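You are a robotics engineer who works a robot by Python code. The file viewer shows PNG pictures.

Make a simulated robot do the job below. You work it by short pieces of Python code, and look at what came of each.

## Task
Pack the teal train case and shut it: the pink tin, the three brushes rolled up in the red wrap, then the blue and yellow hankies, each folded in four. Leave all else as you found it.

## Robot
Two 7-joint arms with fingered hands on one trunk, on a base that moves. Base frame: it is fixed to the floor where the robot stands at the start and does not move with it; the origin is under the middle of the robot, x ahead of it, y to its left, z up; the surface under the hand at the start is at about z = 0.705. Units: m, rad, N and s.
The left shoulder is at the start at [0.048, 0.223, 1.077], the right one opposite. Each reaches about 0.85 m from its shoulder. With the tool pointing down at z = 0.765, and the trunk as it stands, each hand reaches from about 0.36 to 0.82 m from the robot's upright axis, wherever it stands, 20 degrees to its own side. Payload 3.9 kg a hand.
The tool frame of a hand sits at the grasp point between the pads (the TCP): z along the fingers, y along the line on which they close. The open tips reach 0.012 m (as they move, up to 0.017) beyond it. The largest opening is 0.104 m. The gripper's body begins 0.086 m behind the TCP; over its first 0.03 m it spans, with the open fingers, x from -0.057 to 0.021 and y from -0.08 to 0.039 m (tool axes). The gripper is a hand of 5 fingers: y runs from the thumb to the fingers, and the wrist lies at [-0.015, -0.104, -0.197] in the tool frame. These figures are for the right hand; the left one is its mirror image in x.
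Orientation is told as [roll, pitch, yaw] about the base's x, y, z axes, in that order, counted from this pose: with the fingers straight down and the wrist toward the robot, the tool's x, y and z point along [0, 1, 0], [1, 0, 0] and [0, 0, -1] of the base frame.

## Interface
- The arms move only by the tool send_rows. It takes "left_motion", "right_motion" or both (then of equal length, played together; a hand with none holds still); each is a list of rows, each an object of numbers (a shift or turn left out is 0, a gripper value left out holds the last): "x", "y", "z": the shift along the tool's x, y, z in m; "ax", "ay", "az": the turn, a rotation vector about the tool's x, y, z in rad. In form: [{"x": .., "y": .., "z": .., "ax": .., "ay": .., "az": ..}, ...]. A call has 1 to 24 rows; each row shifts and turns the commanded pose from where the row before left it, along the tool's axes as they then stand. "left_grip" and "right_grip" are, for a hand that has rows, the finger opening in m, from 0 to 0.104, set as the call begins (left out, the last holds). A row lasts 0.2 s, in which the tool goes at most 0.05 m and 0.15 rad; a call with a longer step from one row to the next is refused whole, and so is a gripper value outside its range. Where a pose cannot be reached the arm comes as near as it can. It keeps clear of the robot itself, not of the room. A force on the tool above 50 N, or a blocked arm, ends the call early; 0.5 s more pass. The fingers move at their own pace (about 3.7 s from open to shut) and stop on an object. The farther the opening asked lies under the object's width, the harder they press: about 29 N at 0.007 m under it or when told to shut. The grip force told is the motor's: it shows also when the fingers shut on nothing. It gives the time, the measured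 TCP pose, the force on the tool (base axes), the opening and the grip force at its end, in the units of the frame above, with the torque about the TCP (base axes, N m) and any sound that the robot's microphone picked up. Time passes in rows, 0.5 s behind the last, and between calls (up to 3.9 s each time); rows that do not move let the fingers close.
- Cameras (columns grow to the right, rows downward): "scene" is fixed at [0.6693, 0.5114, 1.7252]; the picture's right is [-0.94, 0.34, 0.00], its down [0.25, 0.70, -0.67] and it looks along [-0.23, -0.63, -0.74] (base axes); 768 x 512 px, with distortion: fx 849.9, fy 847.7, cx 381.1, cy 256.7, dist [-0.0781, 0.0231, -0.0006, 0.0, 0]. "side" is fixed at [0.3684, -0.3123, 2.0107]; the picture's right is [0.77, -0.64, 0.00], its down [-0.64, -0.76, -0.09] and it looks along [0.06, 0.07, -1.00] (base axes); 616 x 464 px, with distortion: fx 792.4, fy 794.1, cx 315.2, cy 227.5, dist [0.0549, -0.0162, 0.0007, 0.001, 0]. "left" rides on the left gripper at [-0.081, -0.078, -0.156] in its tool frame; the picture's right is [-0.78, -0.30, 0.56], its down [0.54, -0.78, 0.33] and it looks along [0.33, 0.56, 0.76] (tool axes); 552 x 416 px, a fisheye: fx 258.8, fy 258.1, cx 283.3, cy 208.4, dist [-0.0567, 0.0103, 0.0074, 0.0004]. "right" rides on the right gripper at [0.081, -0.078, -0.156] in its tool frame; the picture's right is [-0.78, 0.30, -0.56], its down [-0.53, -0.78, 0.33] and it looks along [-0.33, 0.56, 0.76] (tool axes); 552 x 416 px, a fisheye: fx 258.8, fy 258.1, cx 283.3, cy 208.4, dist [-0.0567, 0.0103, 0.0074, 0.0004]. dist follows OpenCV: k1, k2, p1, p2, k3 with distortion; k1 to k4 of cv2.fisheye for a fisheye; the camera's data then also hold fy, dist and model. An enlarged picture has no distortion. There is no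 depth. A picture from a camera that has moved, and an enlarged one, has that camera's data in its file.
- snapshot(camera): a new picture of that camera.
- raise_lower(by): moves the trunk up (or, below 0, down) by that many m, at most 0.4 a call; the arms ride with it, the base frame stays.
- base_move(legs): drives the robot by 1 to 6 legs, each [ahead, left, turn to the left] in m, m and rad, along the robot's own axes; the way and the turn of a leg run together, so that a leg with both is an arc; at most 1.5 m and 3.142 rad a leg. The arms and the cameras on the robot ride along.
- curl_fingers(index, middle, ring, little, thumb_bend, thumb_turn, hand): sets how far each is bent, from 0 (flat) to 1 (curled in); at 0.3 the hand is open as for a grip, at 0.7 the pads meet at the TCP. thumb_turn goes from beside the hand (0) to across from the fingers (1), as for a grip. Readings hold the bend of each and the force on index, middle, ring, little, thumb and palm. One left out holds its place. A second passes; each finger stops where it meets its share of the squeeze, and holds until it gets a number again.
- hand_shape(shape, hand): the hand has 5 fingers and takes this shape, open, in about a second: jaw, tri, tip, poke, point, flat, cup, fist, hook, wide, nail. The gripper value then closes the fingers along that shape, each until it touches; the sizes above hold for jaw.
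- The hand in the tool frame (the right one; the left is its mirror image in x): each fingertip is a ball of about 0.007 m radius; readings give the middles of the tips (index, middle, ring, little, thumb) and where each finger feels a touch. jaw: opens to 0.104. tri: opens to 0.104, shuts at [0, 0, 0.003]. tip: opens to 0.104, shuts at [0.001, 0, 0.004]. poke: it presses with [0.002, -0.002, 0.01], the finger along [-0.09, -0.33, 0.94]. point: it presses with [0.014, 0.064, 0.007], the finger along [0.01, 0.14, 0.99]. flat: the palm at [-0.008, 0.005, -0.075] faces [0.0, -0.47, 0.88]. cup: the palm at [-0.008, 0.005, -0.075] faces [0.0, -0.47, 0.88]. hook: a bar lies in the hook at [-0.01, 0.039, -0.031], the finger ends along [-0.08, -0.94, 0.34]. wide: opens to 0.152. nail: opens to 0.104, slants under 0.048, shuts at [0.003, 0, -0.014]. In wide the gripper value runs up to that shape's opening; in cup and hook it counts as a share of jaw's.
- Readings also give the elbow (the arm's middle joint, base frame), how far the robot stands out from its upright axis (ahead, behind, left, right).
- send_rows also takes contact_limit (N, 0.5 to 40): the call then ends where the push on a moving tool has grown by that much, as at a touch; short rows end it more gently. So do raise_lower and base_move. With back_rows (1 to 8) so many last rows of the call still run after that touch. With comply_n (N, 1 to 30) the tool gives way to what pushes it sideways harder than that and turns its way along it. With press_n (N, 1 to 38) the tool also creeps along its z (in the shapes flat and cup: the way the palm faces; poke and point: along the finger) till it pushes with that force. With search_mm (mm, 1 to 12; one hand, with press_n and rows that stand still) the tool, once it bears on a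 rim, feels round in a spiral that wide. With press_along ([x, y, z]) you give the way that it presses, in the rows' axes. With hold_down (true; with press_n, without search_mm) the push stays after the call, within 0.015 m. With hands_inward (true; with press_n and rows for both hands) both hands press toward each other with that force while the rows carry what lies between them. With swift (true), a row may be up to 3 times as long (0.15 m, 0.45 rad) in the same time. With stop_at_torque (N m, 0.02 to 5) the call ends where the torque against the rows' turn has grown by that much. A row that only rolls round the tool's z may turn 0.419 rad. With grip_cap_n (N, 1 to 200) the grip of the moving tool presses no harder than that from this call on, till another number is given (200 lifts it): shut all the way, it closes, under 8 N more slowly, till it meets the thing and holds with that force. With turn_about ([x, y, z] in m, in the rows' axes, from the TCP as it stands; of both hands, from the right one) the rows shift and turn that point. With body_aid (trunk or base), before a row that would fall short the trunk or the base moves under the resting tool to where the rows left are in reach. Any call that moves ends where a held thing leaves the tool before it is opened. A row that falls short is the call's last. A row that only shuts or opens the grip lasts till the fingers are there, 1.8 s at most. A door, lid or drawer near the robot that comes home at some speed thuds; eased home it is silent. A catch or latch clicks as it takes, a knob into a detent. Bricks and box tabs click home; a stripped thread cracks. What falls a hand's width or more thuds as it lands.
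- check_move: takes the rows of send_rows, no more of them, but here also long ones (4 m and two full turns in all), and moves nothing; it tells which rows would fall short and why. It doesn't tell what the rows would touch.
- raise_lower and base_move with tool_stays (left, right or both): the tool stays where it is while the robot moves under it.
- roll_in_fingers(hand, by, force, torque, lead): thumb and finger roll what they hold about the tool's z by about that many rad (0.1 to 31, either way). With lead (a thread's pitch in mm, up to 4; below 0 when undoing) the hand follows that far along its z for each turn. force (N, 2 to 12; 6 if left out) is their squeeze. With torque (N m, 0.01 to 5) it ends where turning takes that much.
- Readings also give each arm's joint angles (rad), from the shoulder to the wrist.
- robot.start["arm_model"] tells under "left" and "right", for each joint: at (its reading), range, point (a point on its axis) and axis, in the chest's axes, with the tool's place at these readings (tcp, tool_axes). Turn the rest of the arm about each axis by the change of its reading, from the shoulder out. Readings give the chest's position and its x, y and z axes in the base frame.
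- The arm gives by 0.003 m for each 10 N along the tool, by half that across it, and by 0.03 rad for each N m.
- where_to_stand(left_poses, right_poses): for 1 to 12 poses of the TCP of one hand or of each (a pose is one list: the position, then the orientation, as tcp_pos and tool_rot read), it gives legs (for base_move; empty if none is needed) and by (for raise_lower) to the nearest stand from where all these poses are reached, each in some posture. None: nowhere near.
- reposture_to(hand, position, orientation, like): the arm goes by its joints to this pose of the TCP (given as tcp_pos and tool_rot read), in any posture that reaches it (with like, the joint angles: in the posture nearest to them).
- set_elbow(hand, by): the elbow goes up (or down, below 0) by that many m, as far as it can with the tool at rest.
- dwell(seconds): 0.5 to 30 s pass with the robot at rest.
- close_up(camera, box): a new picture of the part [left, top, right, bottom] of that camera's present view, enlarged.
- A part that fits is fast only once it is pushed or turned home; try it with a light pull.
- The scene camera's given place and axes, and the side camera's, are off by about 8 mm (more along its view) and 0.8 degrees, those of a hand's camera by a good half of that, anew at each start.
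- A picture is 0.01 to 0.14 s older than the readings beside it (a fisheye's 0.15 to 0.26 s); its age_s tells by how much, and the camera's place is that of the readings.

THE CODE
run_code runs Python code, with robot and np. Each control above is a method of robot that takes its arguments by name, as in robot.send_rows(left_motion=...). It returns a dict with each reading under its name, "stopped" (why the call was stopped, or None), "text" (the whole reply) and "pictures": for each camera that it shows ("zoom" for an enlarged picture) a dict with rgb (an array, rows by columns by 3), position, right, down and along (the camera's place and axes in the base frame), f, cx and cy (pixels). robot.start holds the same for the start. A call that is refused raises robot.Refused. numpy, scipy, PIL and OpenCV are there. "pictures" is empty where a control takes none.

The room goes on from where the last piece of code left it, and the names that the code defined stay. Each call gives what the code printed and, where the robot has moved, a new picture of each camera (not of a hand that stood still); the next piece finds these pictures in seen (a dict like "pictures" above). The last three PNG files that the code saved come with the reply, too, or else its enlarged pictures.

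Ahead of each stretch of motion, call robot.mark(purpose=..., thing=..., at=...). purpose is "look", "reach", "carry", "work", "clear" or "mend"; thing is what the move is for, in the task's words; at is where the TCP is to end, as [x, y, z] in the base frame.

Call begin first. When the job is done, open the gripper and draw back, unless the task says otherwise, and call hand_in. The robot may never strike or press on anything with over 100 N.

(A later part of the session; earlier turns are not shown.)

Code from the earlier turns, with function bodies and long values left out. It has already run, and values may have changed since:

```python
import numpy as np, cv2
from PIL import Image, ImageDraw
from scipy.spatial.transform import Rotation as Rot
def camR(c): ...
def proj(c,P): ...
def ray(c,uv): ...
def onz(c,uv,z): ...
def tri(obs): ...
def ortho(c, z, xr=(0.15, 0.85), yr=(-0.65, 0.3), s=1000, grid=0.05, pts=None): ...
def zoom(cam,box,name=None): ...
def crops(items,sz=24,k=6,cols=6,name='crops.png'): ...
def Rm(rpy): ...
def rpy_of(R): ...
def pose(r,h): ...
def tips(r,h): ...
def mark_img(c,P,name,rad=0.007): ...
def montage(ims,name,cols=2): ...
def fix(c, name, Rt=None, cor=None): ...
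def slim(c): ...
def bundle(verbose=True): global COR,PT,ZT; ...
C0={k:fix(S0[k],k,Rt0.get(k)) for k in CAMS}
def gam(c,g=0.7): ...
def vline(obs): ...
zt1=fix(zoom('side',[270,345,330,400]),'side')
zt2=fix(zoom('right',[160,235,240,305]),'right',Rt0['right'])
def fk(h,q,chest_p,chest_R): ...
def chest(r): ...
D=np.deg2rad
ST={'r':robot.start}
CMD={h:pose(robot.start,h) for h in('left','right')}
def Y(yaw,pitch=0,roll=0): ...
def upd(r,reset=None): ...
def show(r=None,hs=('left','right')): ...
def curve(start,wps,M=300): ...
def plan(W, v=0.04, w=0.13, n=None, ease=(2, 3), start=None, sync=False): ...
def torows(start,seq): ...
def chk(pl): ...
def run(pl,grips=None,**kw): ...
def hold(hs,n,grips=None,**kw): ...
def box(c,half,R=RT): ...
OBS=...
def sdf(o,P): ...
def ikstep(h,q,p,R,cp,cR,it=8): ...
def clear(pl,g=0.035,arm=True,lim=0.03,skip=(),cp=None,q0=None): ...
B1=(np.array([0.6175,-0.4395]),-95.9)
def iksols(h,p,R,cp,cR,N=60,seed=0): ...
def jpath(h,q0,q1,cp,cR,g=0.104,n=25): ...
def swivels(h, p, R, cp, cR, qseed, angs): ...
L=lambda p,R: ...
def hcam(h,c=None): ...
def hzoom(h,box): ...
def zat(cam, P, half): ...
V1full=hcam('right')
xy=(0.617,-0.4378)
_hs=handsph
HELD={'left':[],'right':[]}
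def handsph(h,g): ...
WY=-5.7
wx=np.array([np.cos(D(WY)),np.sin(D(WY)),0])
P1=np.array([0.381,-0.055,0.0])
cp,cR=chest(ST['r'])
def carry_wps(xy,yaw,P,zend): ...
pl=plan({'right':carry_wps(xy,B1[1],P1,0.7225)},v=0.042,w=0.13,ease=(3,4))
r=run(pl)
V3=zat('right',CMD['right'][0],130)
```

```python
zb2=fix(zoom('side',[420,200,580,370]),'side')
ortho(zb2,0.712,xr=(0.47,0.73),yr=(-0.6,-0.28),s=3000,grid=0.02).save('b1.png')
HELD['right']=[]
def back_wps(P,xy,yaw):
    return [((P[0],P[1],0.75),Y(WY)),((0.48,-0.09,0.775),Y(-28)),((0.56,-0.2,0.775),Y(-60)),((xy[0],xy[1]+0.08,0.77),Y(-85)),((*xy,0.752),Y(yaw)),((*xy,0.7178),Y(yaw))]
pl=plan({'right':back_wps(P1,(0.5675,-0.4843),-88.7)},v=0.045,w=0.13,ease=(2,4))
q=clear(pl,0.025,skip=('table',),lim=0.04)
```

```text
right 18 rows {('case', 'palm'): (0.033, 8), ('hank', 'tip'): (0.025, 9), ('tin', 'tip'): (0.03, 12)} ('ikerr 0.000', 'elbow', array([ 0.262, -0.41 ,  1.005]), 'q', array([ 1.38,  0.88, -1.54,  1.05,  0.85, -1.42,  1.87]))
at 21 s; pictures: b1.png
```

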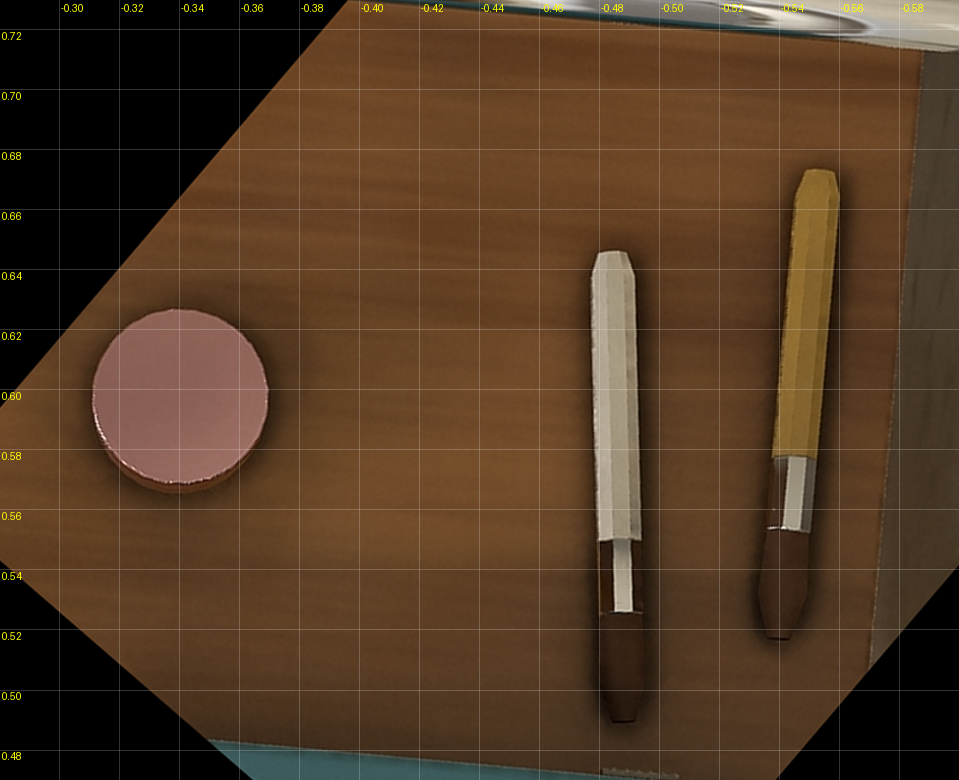

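```python
run({'right':[(np.array([P1[0],P1[1],0.7203]),Y(WY))]})
hold(['right'],3,{'right':0.026})
robot.mark(purpose='reach',thing='white brush',at=[0.5675,-0.4845,0.718])
xy=(0.5675,-0.4845)
pl=plan({'right':back_wps(P1,xy,-88.7)},v=0.042,w=0.13,ease=(3,5))
r=run(pl);show(hs=['right']);print(r['right_fingertips'],r.get('right_touch'))
V3=zat('right',CMD['right'][0],80);gam(V3).save('z1.png')
def sideo(xr,yr,z=0.707,s=2500,grid=0.02,cam='side',pts=None,g=0.8):
    c=hcam(cam) if cam in('left','right') else C0[cam];H,W=c['rgb'].shape[:2]
    uv=proj(c,[(x,y,z) for x in xr for y in yr]);b=[max(0,uv[:,0].min()),max(0,uv[:,1].min()),min(W,uv[:,0].max()),min(H,uv[:,1].max())]
    zc=hzoom(cam,b) if cam in('left','right') else fix(zoom(cam,b),cam)
    zc['rgb']=np.array(gam(zc,g));return ortho(zc,z,xr=xr,yr=yr,s=s,grid=grid,pts=pts)
sideo((0.26,0.64),(-0.24,0.12),z=0.713).save('b1.png')
```

```text
t 28.9 stopped None base [-0.0016, 0.0506, 0.003] chest [0.0109, 0.0497, 1.0811]
right [ 0.5673 -0.4846  0.7173] [  0.   -0.1 -89. ] err [-0.2 -0.1 -0.5] F [-0.1, 0.1, -0.1] w 0.0285 g 0.0 ff [0.1, 0.1, 0.1, 0.0, 0.0, 0.0] elbow [0.261, -0.413, 1.004] q [1.374, 0.883, -1.529, 1.059, 0.846, -1.436, 1.88]
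[[0.0094, 0.0205, 0.0044], [-0.0093, 0.02, 0.0039], [-0.0248, -0.0073, -0.0555], [-0.037, -0.0079, -0.0619], [0.0004, -0.0214, 0.0017]] None
at 29 s; pictures: scene, right, side, z1.png, b1.png
```

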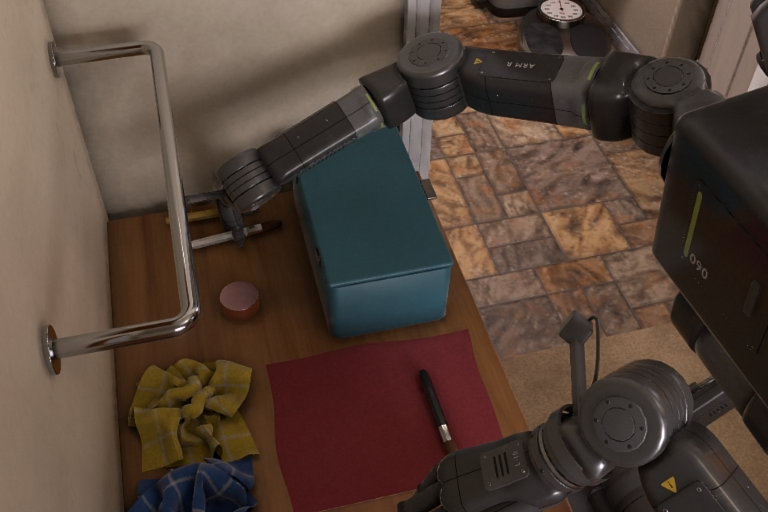

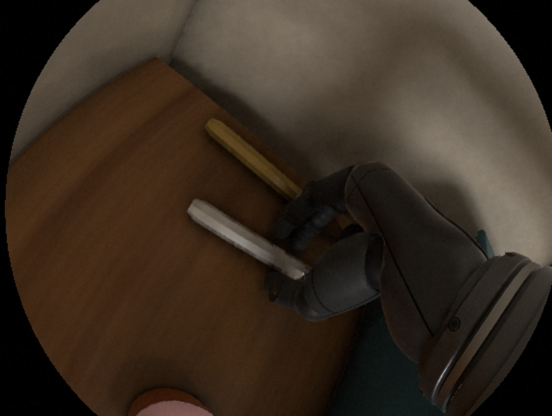

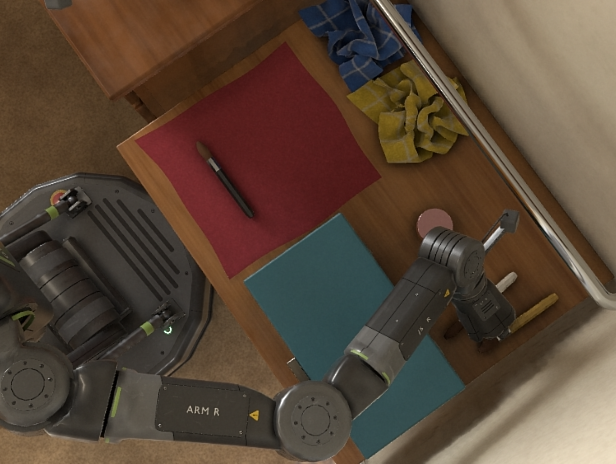

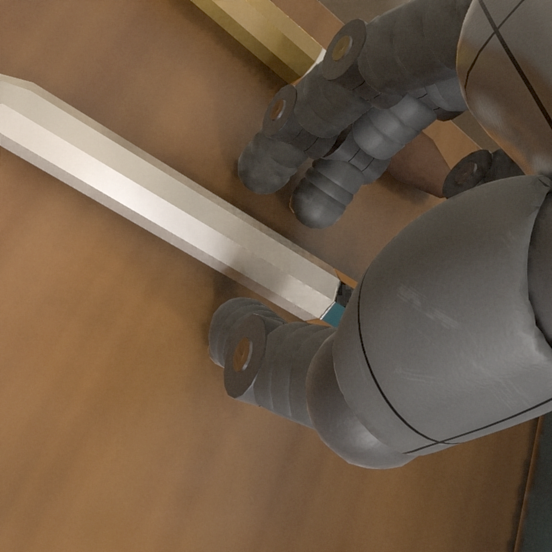

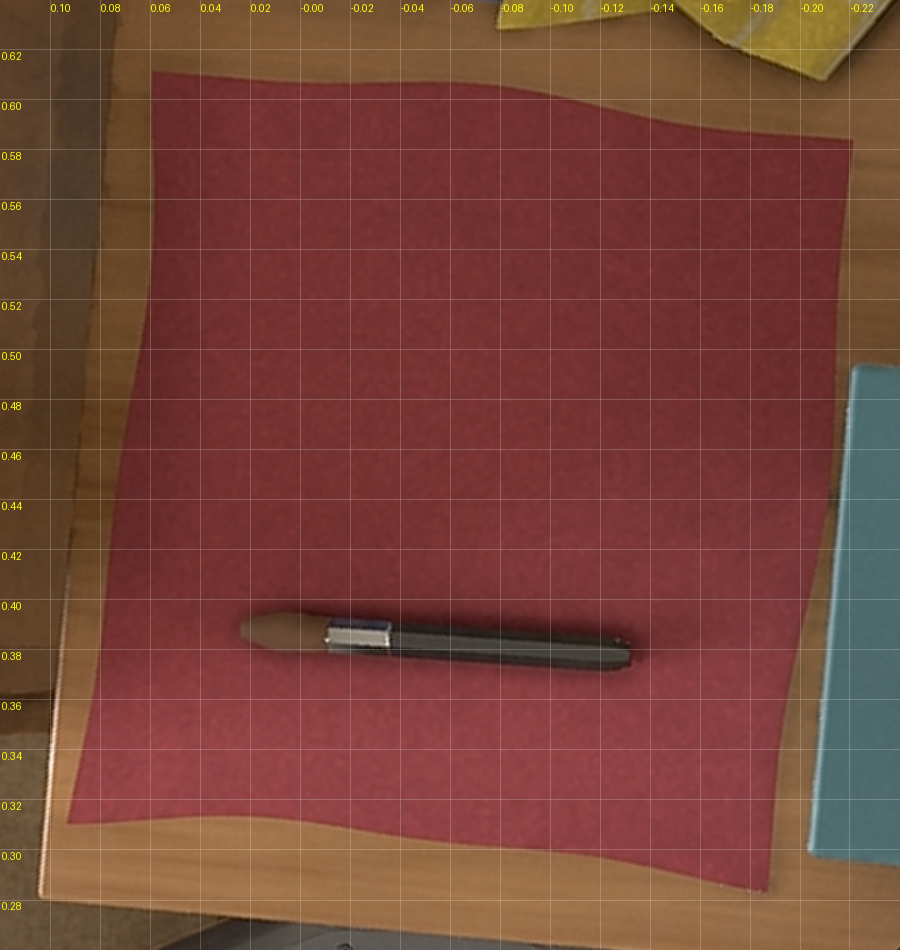

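```python
r=hold(['right'],5,{'right':0.0},grip_cap_n=10);show(hs=['right']);print(r.get('right_touch'))
assert 0.008<r['right_grip_width']<0.016
WY=-4.3
P2=np.array([0.4185,-0.058,0])
HELD['right']=[(x,0,0.005,0.008) for x in np.linspace(-0.078,0.078,5)]
pl=plan({'right':carry_wps(xy,-88.7,P2,0.7222)},v=0.042,w=0.13,ease=(3,5))
q=clear(pl,0.015,skip=('table',))
robot.mark(purpose='carry',thing='white brush',at=[0.4185,-0.058,0.722])
r=run(pl);show(hs=['right']);print(r.get('right_touch'))
V3=zat('right',CMD['right'][0],110);gam(V3).save('z1.png')
```

```text
t 31.3 stopped None base [-0.0016, 0.0506, 0.003] chest [0.0108, 0.0498, 1.0812]
right [ 0.5674 -0.484   0.7177] [  0.   -0.2 -89. ] err [-0.1  0.5 -0.1] F [-0.2, -0.2, 1.1] w 0.0102 g 9.9 ff [3.9, 6.3, 0.0, 0.1, 9.9, 0.1] elbow [0.261, -0.412, 1.005] q [1.374, 0.883, -1.529, 1.059, 0.845, -1.438, 1.88]
[[0.0093, 0.0057, 0.0042], [-0.0092, 0.0044, 0.0037], None, None, [0.0004, -0.01, 0.0032]]
right 21 rows {('case', 'held'): (0.023, 0), ('hank', 'held'): (0.021, 7), ('hank', 'tip'): (0.023, 7)} ('ikerr 0.000', 'elbow', array([ 0.302, -0.361,  0.986]), 'q', array([ 1.38,  0.68, -1.8 ,  2.19,  0.45, -1.48,  1.76]))
t 36.7 stopped None base [-0.0016, 0.0506, 0.003] chest [0.0106, 0.0509, 1.0811]
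right [ 0.4193 -0.057   0.7219] [ 0.   0.1 -4.5] err [ 0.8  1.  -0.3] F [-0.2, 0.1, -0.1] w 0.0105 g 10.0 ff [3.6, 5.8, 0.1, 0.0, 9.5, 0.1] elbow [0.302, -0.36, 0.984] q [1.372, 0.67, -1.792, 2.189, 0.457, -1.485, 1.763]
[[0.0092, 0.0065, 0.0037], [-0.0089, 0.0044, 0.0042], None, None, [-0.0001, -0.0104, 0.0034]]
at 37 s; pictures: scene, right, side, z1.png
```

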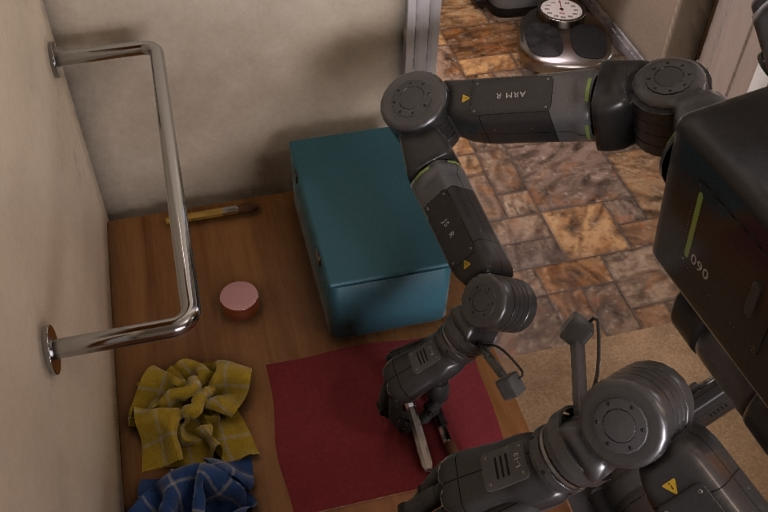

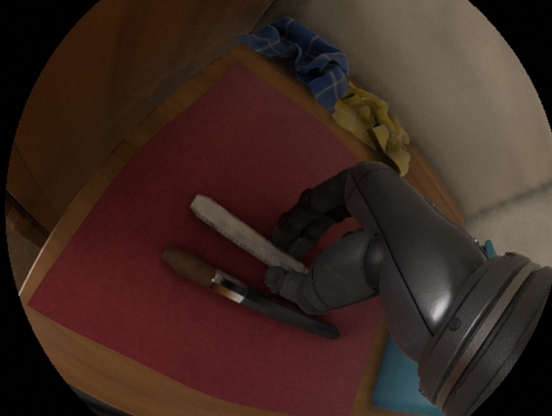

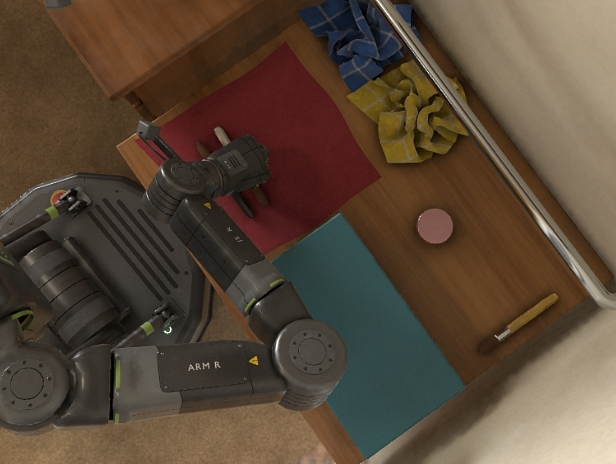

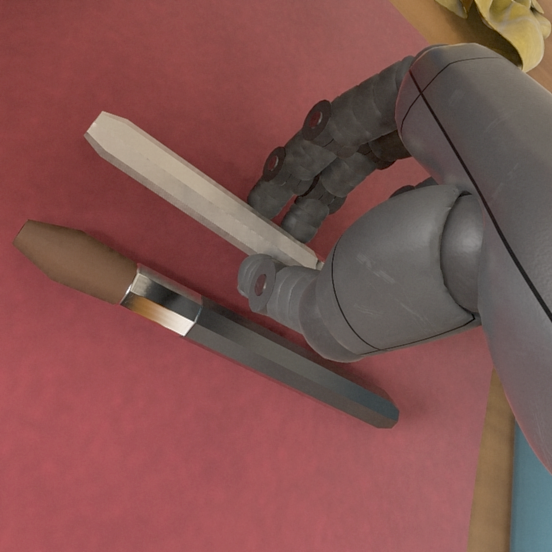

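```python
def tool_pt(c,uv,h,x):
    p,R=pose(ST['r'],h);o=R.T@(c['position']-p);d=R.T@ray(c,uv)[0];return o+d*(x-o[0])/d[0]
print(tool_pt(V3,(275,162),'right',0.0165),tool_pt(V3,(317,119),'right',0.018),tool_pt(V3,(260,283),'right',0.008),tool_pt(V3,(262,199),'right',0.009))
print(onz(C0['side'],[(505,333),(510,325),(497,340)],0.75))
zs_=zat('side',CMD['right'][0]+[0,0,0.04],45);gam(zs_).save('z1.png')
ortho(zs_,0.75,xr=(0.33,0.52),yr=(-0.14,0.04),s=3500,grid=0.02,pts=tips(ST['r'],'right')).save('b1.png')
```

```text
[ 0.0165  0.0188 -0.013 ] [ 0.018   0.0278 -0.0358] [ 0.008  -0.0252 -0.0163] [0.009  0.0115 0.0023]
[[ 0.563  -0.5377  0.75  ]
 [ 0.5773 -0.5335  0.75  ]
 [ 0.5461 -0.5377  0.75  ]]
at 37 s; pictures: z1.png, b1.png
```

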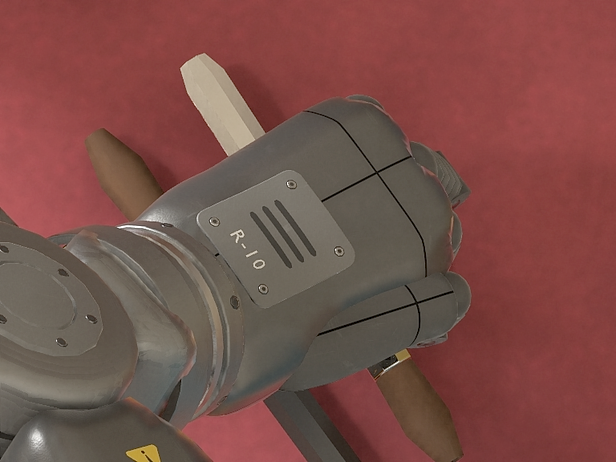

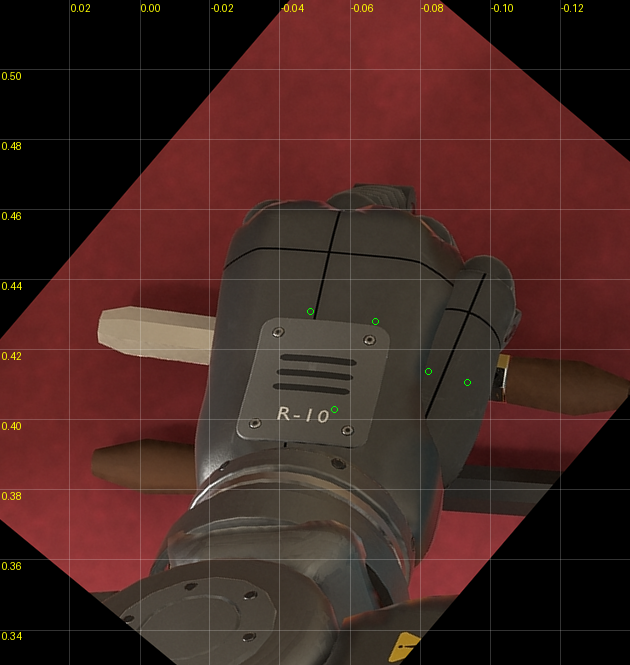

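```python
run({'right':[(np.array([P2[0],P2[1],0.7208]),Y(WY))]})
hold(['right'],2,{'right':0.021})
HELD['right']=[]
xy=(0.595,-0.5448)
robot.mark(purpose='reach',thing='yellow brush',at=[0.595,-0.5448,0.718])
pl=plan({'right':[((P2[0],P2[1],0.75),Y(WY)),((0.50,-0.095,0.775),Y(-28)),((0.565,-0.2,0.775),Y(-60)),((xy[0],xy[1]+0.1,0.768),Y(-88)),((*xy,0.75),Y(-95)),((*xy,0.7178),Y(-95))]},v=0.042,w=0.13,ease=(3,5))
q=clear(pl,0.025,skip=('table',))
r=run(pl,{'right':0.025});show(hs=['right']);print(r['right_fingertips'],r.get('right_touch'))
V3=zat('right',CMD['right'][0],80);gam(V3).save('z1.png')
sideo((0.32,0.48),(-0.16,0.06),z=0.713,s=4000).save('b1.png')
```

```text
right 21 rows {('hank', 'tip'): (0.021, 10), ('tin', 'tip'): (0.03, 13), ('rwall', 'pip'): (0.008, 20), ('rwall', 'palm'): (0.028, 18)} ('ikerr 0.000', 'elbow', array([ 0.309, -0.354,  0.995]), 'q', array([ 1.39,  0.66, -1.48,  0.44,  0.89, -1.27,  1.62]))
t 44.7 stopped None base [-0.0016, 0.0506, 0.003] chest [0.0113, 0.0498, 1.0804]
right [ 0.5942 -0.5445  0.717 ] [  0.1  -0.1 -95.1] err [-0.8  0.3 -0.8] F [-0.2, 0.8, 0.5] w 0.0255 g 0.1 ff [0.0, 0.1, 0.0, 0.0, 0.6, 0.0] elbow [0.303, -0.363, 0.994] q [1.389, 0.682, -1.461, 0.501, 0.862, -1.302, 1.653]
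[[0.0096, 0.0192, 0.004], [-0.0091, 0.0192, 0.0045], [-0.0252, -0.0065, -0.0546], [-0.0367, -0.0092, -0.0616], [0.0005, -0.0208, 0.0022]] [None, None, None, None, [0.004, -0.0229, 0.012]]
at 45 s; pictures: scene, right, side, z1.png, b1.png
```

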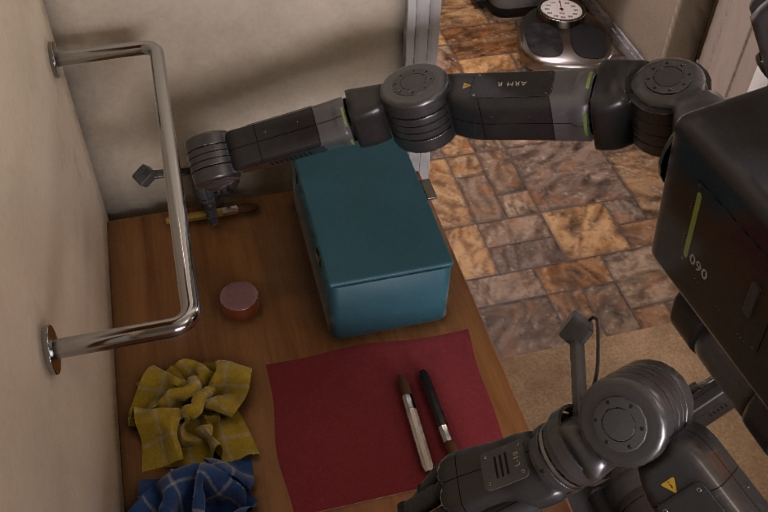

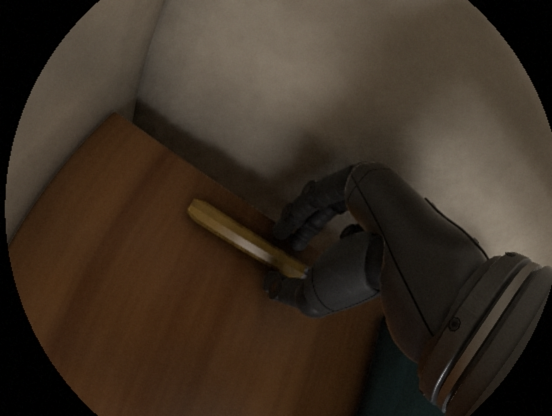

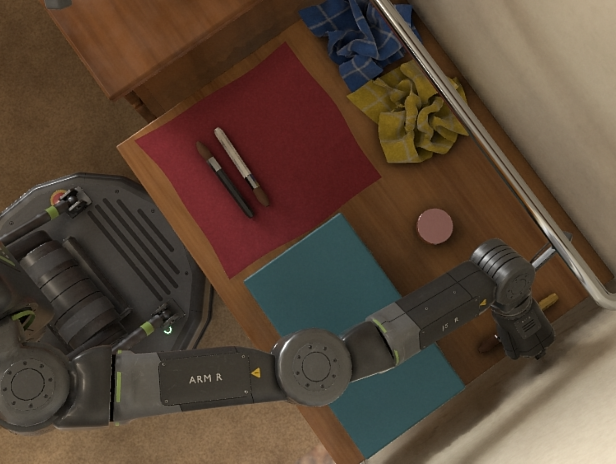

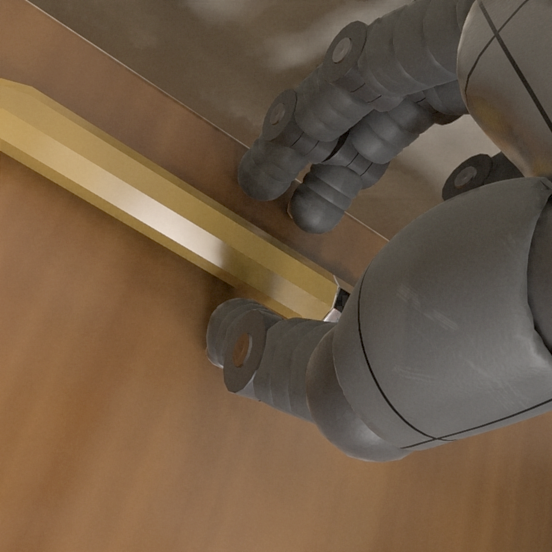

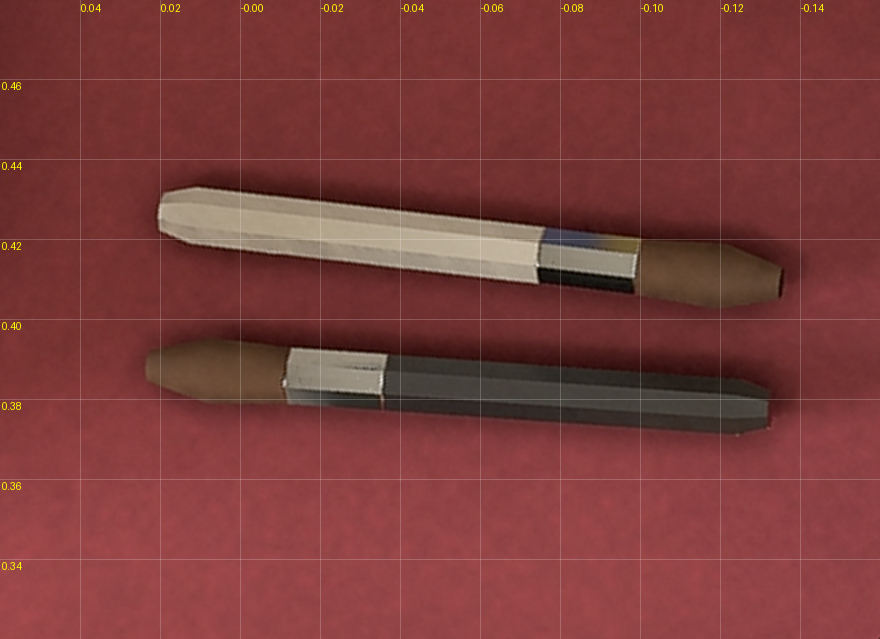

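```python
r=run({'right':[(np.array([*xy,0.7183]),Y(-95))]*4},{'right':0.0},grip_cap_n=10);show(hs=['right']);print(r.get('right_touch'))
assert 0.008<r['right_grip_width']<0.016
WY=-4.6
P3=np.array([0.3995,-0.057,0])
HELD['right']=[(x,0,0.005,0.008) for x in np.linspace(-0.078,0.078,5)]
wp=carry_wps(xy,-95,P3,0.7345);wp[0]=((xy[0],xy[1]+0.008,0.755),Y(-95));wp[4]=((P3[0]+0.01,P3[1],0.758),Y(WY))
pl=plan({'right':wp},v=0.042,w=0.13,ease=(3,5))
q=clear(pl,0.015,skip=('table',))
robot.mark(purpose='carry',thing='yellow brush',at=[0.40,-0.057,0.7345])
r=run(pl);show(hs=['right']);print(r.get('right_touch'))
V3=zat('right',CMD['right'][0],110);gam(V3).save('z1.png')
sideo((0.32,0.48),(-0.16,0.06),z=0.72,s=4000).save('b1.png')
```

```text
t 46.5 stopped None base [-0.0016, 0.0506, 0.003] chest [0.0114, 0.0497, 1.0804]
right [ 0.5934 -0.5446  0.717 ] [  0.   -0.1 -95.1] err [-1.6  0.2 -1.3] F [-0.1, 0.4, -0.1] w 0.012 g 9.6 ff [4.6, 4.2, 0.0, 0.1, 8.9, 0.1] elbow [0.302, -0.365, 0.995] q [1.388, 0.689, -1.463, 0.513, 0.86, -1.306, 1.658]
[[0.009, 0.0079, 0.0041], [-0.0088, 0.006, 0.0042], None, None, [-0.0004, -0.0088, 0.0031]]
right 22 rows {('rwall', 'palm'): (0.029, 0), ('rwall', 'pip'): (0.012, 0), ('hank', 'held'): (0.02, 8), ('hank', 'tip'): (0.022, 8), ('case', 'held'): (0.029, 11)} ('ikerr 0.000', 'elbow', array([ 0.301, -0.362,  0.982]), 'q', array([ 1.36,  0.68, -1.77,  2.27,  0.46, -1.56,  1.78]))
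t 51.4 stopped None base [-0.0016, 0.0506, 0.003] chest [0.0106, 0.0509, 1.0807]
right [ 0.3996 -0.0555  0.7347] [ 0.   0.3 -4.8] err [0.1 1.5 0.2] F [0.0, 0.4, 0.1] w 0.0122 g 10.1 ff [4.7, 4.5, 0.0, 0.0, 9.2, 0.0] elbow [0.303, -0.36, 0.987] q [1.386, 0.67, -1.792, 2.267, 0.473, -1.555, 1.801]
[[0.0094, 0.0063, 0.0047], [-0.0086, 0.0072, 0.0045], None, None, [0.0, -0.0094, 0.0029]]
at 51 s; pictures: scene, right, side, z1.png, b1.png
```

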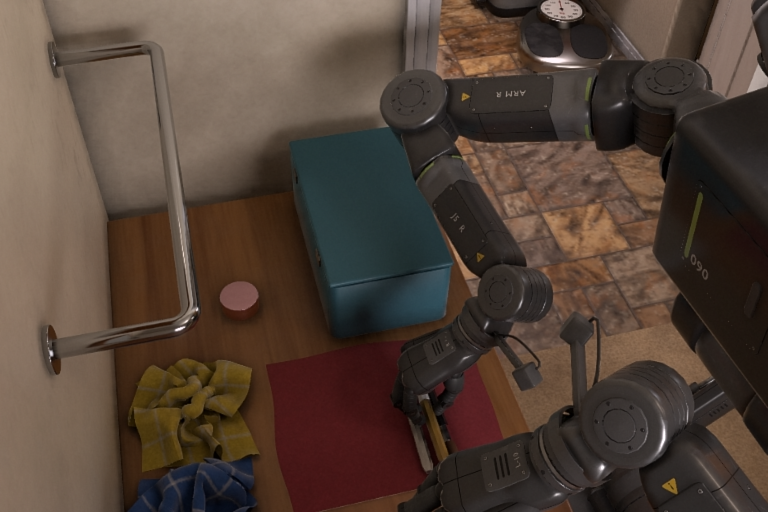

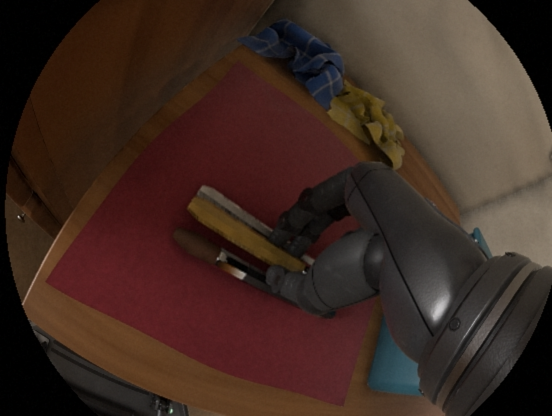

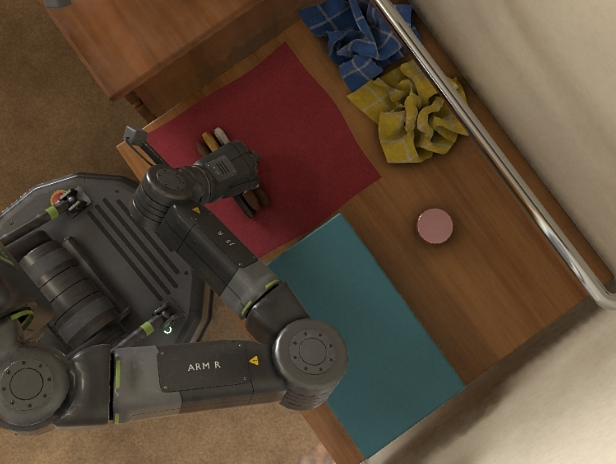

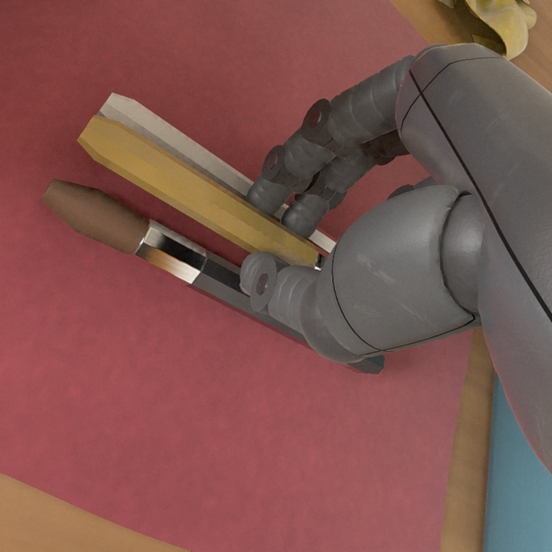

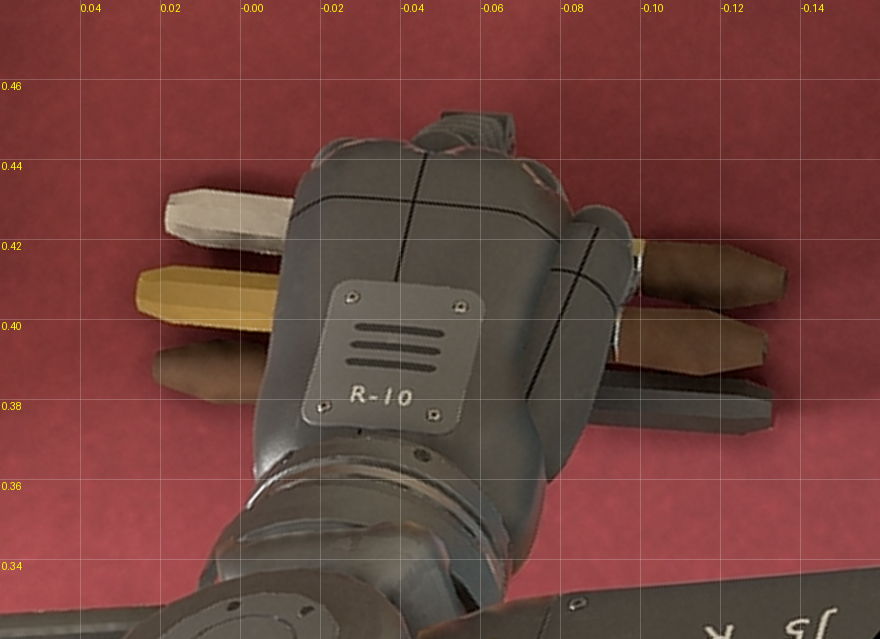

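```python
for a,b in zip([(197,155),(261,107),(405,313),(337,358)],[(137,245),(196,165),(418,305),(372,389)]): print(tri([(zt1,a),(zt2,b)]))
za=fix(zoom('scene',[280,160,370,300]),'scene');zb=fix(zoom('scene',[400,170,470,290]),'scene')
gam(za).save('z1.png');gam(zb).save('z2.png')
im=gam(V1full,0.6).crop((70,290,290,400)).resize((1100,550),Image.BICUBIC);im.save('z3.png')
```

```text
(array([ 0.2762, -0.3483,  0.8331]), array([0.0001, 0.0001]))
(array([ 0.2901, -0.3493,  0.8346]), array([0.0002, 0.0002]))
(array([ 0.2866, -0.3918,  0.8341]), array([0.0006, 0.0006]))
(array([ 0.2723, -0.3905,  0.8342]), array([0., 0.]))
at 51 s; pictures: z1.png, z2.png, z3.png
```

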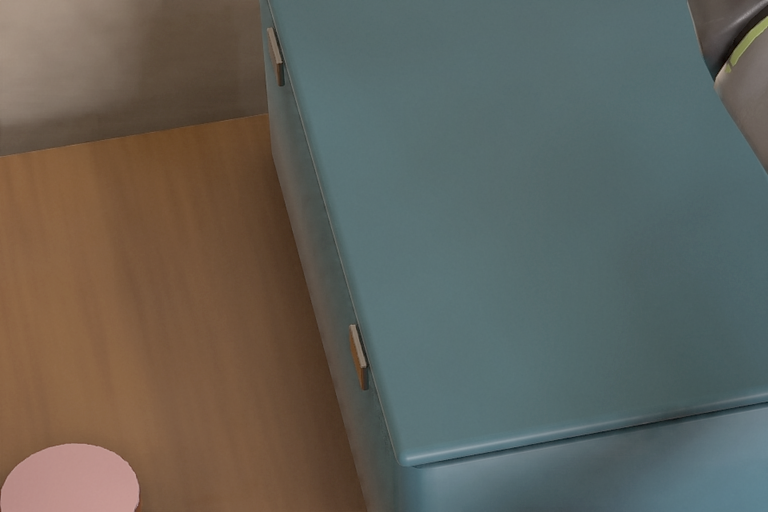

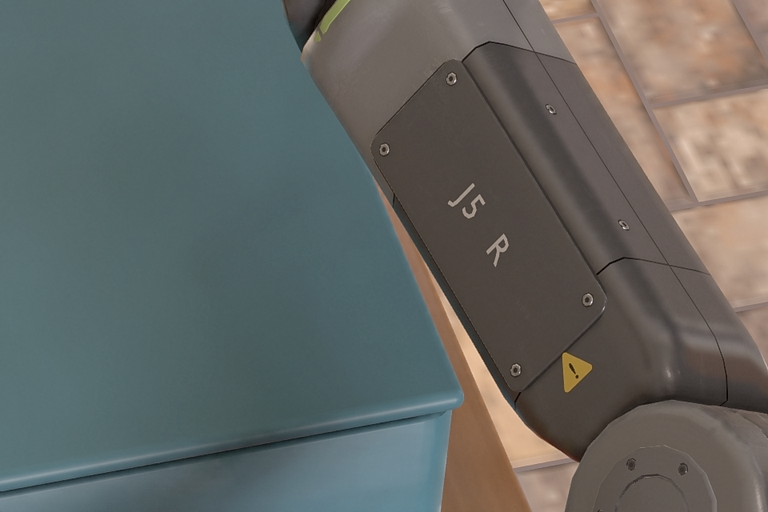

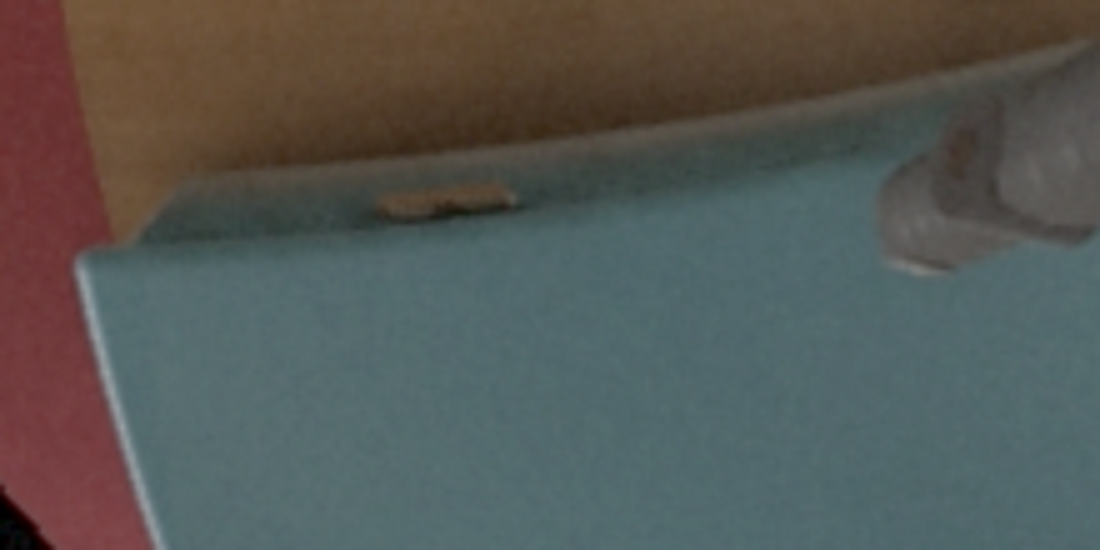

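```python
HELD['right']=[]
def simbase(qs,b0,b1,g=0.05,n=12,lim=0.06):
    cp,cR=chest(ST['r']);best={}
    for t in np.linspace(0,1,n):
        b=np.array(b0)*(1-t)+np.array(b1)*t;Q=Rot.from_euler('z',b[2]-b0[2]).as_matrix()
        c2=np.r_[b[:2],0]+Q@(cp-np.r_[b0[:2],0]);R2=Q@cR
        for h,q in qs.items():
            names,A,rad=handsph(h,g);J,p,R=fk(h,q,c2,R2)
            P=np.r_[p+A@R.T,[J[5]+(J[3]-J[5])*s for s in(0.2,0.4,0.6,0.8,1)]];N=names+['fore']*4+['elbow'];rr=np.r_[rad,[0.048]*4,0.065]
            for on,o in OBS.items():
                d=sdf(o,P)-rr;i=int(np.argmin(d))
                if d[i]<best.get((h,on),(lim,))[0]: best[(h,on)]=(round(float(d[i]),3),N[i],round(float(t),2))
    print(best,{h:(fk(h,q,c2,R2)[1].round(3),fk(h,q,c2,R2)[0][3].round(3)) for h,q in qs.items()});return c2,R2
for tg,R in [((0.46,-0.10,0.93),Y(0,-45)),((0.48,-0.05,0.92),Y(5,-40)),((0.47,-0.05,0.93),Y(15,-50))]:
    pl=plan({'right':[((P3[0],P3[1],0.78),Y(WY)),(tg,R)]},v=0.04,w=0.12)
    q=clear(pl,0.03,skip=('table',),lim=0.05)
    simbase({'right':q['right'],'left':ST['r']['left_joint angles']},ST['r']['robot x, y, heading'],(-0.015,-0.13,D(-10)))
```

```text
right 11 rows {} ('ikerr 0.031', 'elbow', array([ 0.269, -0.413,  1.05 ]), 'q', array([ 1.61,  0.89, -1.88,  2.51, -0.2 , -1.69,  1.75]))
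{('right', 'frame'): (-0.075, 'elbow', 0.82), ('right', 'rwall'): (-0.078, 'elbow', 0.82)} {'right': (array([ 0.426, -0.374,  0.927]), array([ 0.17 , -0.634,  1.05 ])), 'left': (array([ 0.475, -0.062,  0.972]), array([0.336, 0.282, 1.078]))}
right 10 rows {} ('ikerr 0.000', 'elbow', array([ 0.3  , -0.382,  1.051]), 'q', array([ 1.62,  0.76, -1.8 ,  2.45, -0.03, -1.6 ,  1.72]))
{('right', 'rwall'): (-0.096, 'elbow', 1.0), ('right', 'frame'): (-0.093, 'elbow', 1.0), ('right', 'case'): (0.056, 'tip', 1.0)} {'right': (array([ 0.441, -0.314,  0.92 ]), array([ 0.205, -0.609,  1.051])), 'left': (array([ 0.475, -0.062,  0.972]), array([0.336, 0.282, 1.078]))}
right 12 rows {} ('ikerr 0.019', 'elbow', array([ 0.26 , -0.419,  1.033]), 'q', array([ 1.53,  0.92, -1.85,  2.49, -0.39, -1.35,  1.72]))
{('right', 'rwall'): (-0.071, 'elbow', 0.73), ('right', 'frame'): (-0.072, 'elbow', 0.73)} {'right': (array([ 0.431, -0.312,  0.93 ]), array([ 0.159, -0.638,  1.033])), 'left': (array([ 0.475, -0.062,  0.972]), array([0.336, 0.282, 1.078]))}
at 51 s; pictures: none, as the robot has not moved
```

```python
pl=plan({'right':[((P3[0],P3[1],0.77),Y(WY)),((0.41,-0.07,0.81),Y(WY,-8))]},v=0.035,w=0.12)
q1=clear(pl,0.03,skip=('table',),lim=0.05)['right'];cp,cR=chest(ST['r'])
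for tg,R in [((0.47,-0.16,0.92),Y(0,-35)),((0.50,-0.15,0.94),Y(0,-50)),((0.50,-0.18,0.96),Y(5,-55)),((0.46,-0.2,0.93),Y(10,-30))]:
    for an,q,e in swivels('right',np.array(tg),R,cp,cR,q1,[50,65,80]):
        print(tg,an,q.round(2),round(e,3),fk('right',q,cp,cR)[0][3].round(3),jpath('right',q1,q,cp,cR,g=0.03))
        simbase({'right':q},ST['r']['robot x, y, heading'],(-0.015,-0.13,D(-10)))
```

```text
right 5 rows {} ('ikerr 0.000', 'elbow', array([ 0.301, -0.375,  1.023]), 'q', array([ 1.51,  0.74, -1.74,  2.42,  0.48, -1.66,  1.79]))
(0.47, -0.16, 0.92) 50 [ 0.4   0.63 -0.3   2.51  0.07 -1.4   0.68] 0.006 [ 0.139 -0.359  0.823] ({'case': (0.015, 'elbow', 0.58)}, np.float64(0.091), np.float64(0.0))
{('right', 'case'): (0.056, 'tip', 0.27), ('right', 'frame'): (0.045, 'fore', 1.0), ('right', 'rwall'): (0.049, 'fore', 1.0)} {'right': (array([ 0.417, -0.422,  0.919]), array([ 0.051, -0.558,  0.823]))}
(0.47, -0.16, 0.92) 65 [ 0.34  0.4  -0.16  2.51  0.06 -1.42  0.42] 0.006 [ 0.131 -0.295  0.784] ({'case': (-0.005, 'elbow', 0.54), 'table': (0.059, 'elbow', 0.83)}, np.float64(0.131), np.float64(0.0))
{('right', 'case'): (0.056, 'tip', 0.27)} {'right': (array([ 0.417, -0.422,  0.919]), array([ 0.054, -0.493,  0.784]))}
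(0.47, -0.16, 0.92) 80 [ 0.32  0.16 -0.05  2.51  0.04 -1.43  0.16] 0.006 [ 0.127 -0.222  0.762] ({'case': (-0.019, 'elbow', 0.54), 'chest': (0.05, 'tip', 0.33), 'table': (0.042, 'elbow', 0.79)}, np.float64(0.173), np.float64(0.0))
{('right', 'case'): (0.056, 'tip', 0.27)} {'right': (array([ 0.417, -0.422,  0.919]), array([ 0.064, -0.421,  0.762]))}
(0.5, -0.15, 0.94) 50 [ 0.33  0.62 -0.36  2.46 -0.24 -1.11  0.79] 0.0 [ 0.12  -0.354  0.814] ({'case': (0.013, 'elbow', 0.54)}, np.float64(0.11), np.float64(0.0))
{('right', 'frame'): (0.057, 'fore', 1.0)} {'right': (array([ 0.443, -0.416,  0.94 ]), array([ 0.033, -0.55 ,  0.814]))}
(0.5, -0.15, 0.94) 65 [ 0.25  0.39 -0.22  2.46 -0.17 -1.05  0.51] 0.0 [ 0.104 -0.291  0.776] ({'case': (-0.004, 'elbow', 0.5), 'chest': (0.048, 'tip', 0.33)}, np.float64(0.154), np.float64(0.0))
{} {'right': (array([ 0.443, -0.416,  0.94 ]), array([ 0.029, -0.485,  0.776]))}
(0.5, -0.15, 0.94) 80 [ 0.21  0.15 -0.09  2.46 -0.09 -1.02  0.21] 0.0 [ 0.094 -0.219  0.755] ({'case': (-0.017, 'elbow', 0.5), 'chest': (0.03, 'tip', 0.29), 'table': (0.044, 'elbow', 0.75)}, np.float64(0.198), np.float64(0.0))
{} {'right': (array([ 0.443, -0.416,  0.94 ]), array([ 0.032, -0.413,  0.755]))}
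(0.5, -0.18, 0.96) 50 [ 0.18  0.64 -0.11  2.45 -0.04 -0.84  0.67] 0.0 [ 0.083 -0.365  0.814] ({'case': (0.017, 'elbow', 0.5)}, np.float64(0.127), np.float64(0.0))
{('right', 'frame'): (0.047, 'fore', 1.0), ('right', 'rwall'): (0.052, 'fore', 1.0)} {'right': (array([ 0.438, -0.446,  0.96 ]), array([-0.005, -0.554,  0.814]))}
(0.5, -0.18, 0.96) 65 [ 0.17  0.4   0.01  2.45  0.12 -0.85  0.33] 0.0 [ 0.081 -0.3    0.777] ({'case': (-0.001, 'elbow', 0.5), 'chest': (0.043, 'tip', 0.33)}, np.float64(0.169), np.float64(0.0))
{} {'right': (array([ 0.438, -0.446,  0.96 ]), array([ 0.004, -0.49 ,  0.777]))}
(0.5, -0.18, 0.96) 80 [ 0.19  0.17  0.12  2.45  0.26 -0.9   0.01] 0.0 [ 0.086 -0.228  0.755] ({'case': (-0.016, 'elbow', 0.5), 'chest': (0.03, 'tip', 0.29), 'table': (0.046, 'elbow', 0.71)}, np.float64(0.209), np.float64(0.0))
{} {'right': (array([ 0.438, -0.446,  0.96 ]), array([ 0.022, -0.42 ,  0.755]))}
(0.46, -0.2, 0.93) 50 [ 0.3   0.72  0.07  2.49  0.58 -1.32  0.42] 0.0 [ 0.109 -0.388  0.838] ({'case': (0.025, 'elbow', 0.54)}, np.float64(0.086), np.float64(0.0))
{('right', 'frame'): (0.022, 'fore', 1.0), ('right', 'rwall'): (0.026, 'fore', 1.0)} {'right': (array([ 0.395, -0.458,  0.93 ]), array([ 0.017, -0.581,  0.838]))}
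(0.46, -0.2, 0.93) 65 [ 0.33  0.48  0.16  2.49  0.56 -1.46  0.21] 0.0 [ 0.126 -0.326  0.797] ({'case': (0.003, 'elbow', 0.54)}, np.float64(0.12), np.float64(0.0))
{('right', 'rwall'): (0.04, 'fore', 1.0), ('right', 'frame'): (0.034, 'wrist', 1.0)} {'right': (array([ 0.395, -0.458,  0.93 ]), array([ 0.044, -0.523,  0.797]))}
(0.46, -0.2, 0.93) 80 [ 0.38  0.25  0.25  2.49  0.51 -1.59 -0.01] 0.0 [ 0.147 -0.256  0.775] ({'case': (-0.015, 'elbow', 0.58), 'table': (0.047, 'elbow', 0.88)}, np.float64(0.157), np.float64(0.0))
{('right', 'table'): (0.059, 'elbow', 0.0), ('right', 'frame'): (0.034, 'wrist', 1.0), ('right', 'rwall'): (0.043, 'wrist', 1.0)} {'right': (array([ 0.395, -0.458,  0.93 ]), array([ 0.077, -0.458,  0.775]))}
at 51 s; pictures: none, as the robot has not moved
```

```python
print(tri([(C0['side'],(183,348)),(C0['right'],(75,315))]))
zl=hzoom('left',[400,250,552,416]);gam(zl,0.55).save('z1.png')
ortho(C0['side'],0.22,xr=(-0.3,0.45),yr=(-0.5,0.45),s=1000).save('b1.png')
zs_=fix(zoom('scene',[500,200,768,512]),'scene');gam(zs_,0.6).save('z2.png')
```

```text
(array([ 0.0807, -0.1916,  0.2371]), array([0.0032, 0.0032]))
at 51 s; pictures: z1.png, b1.png, z2.png
```

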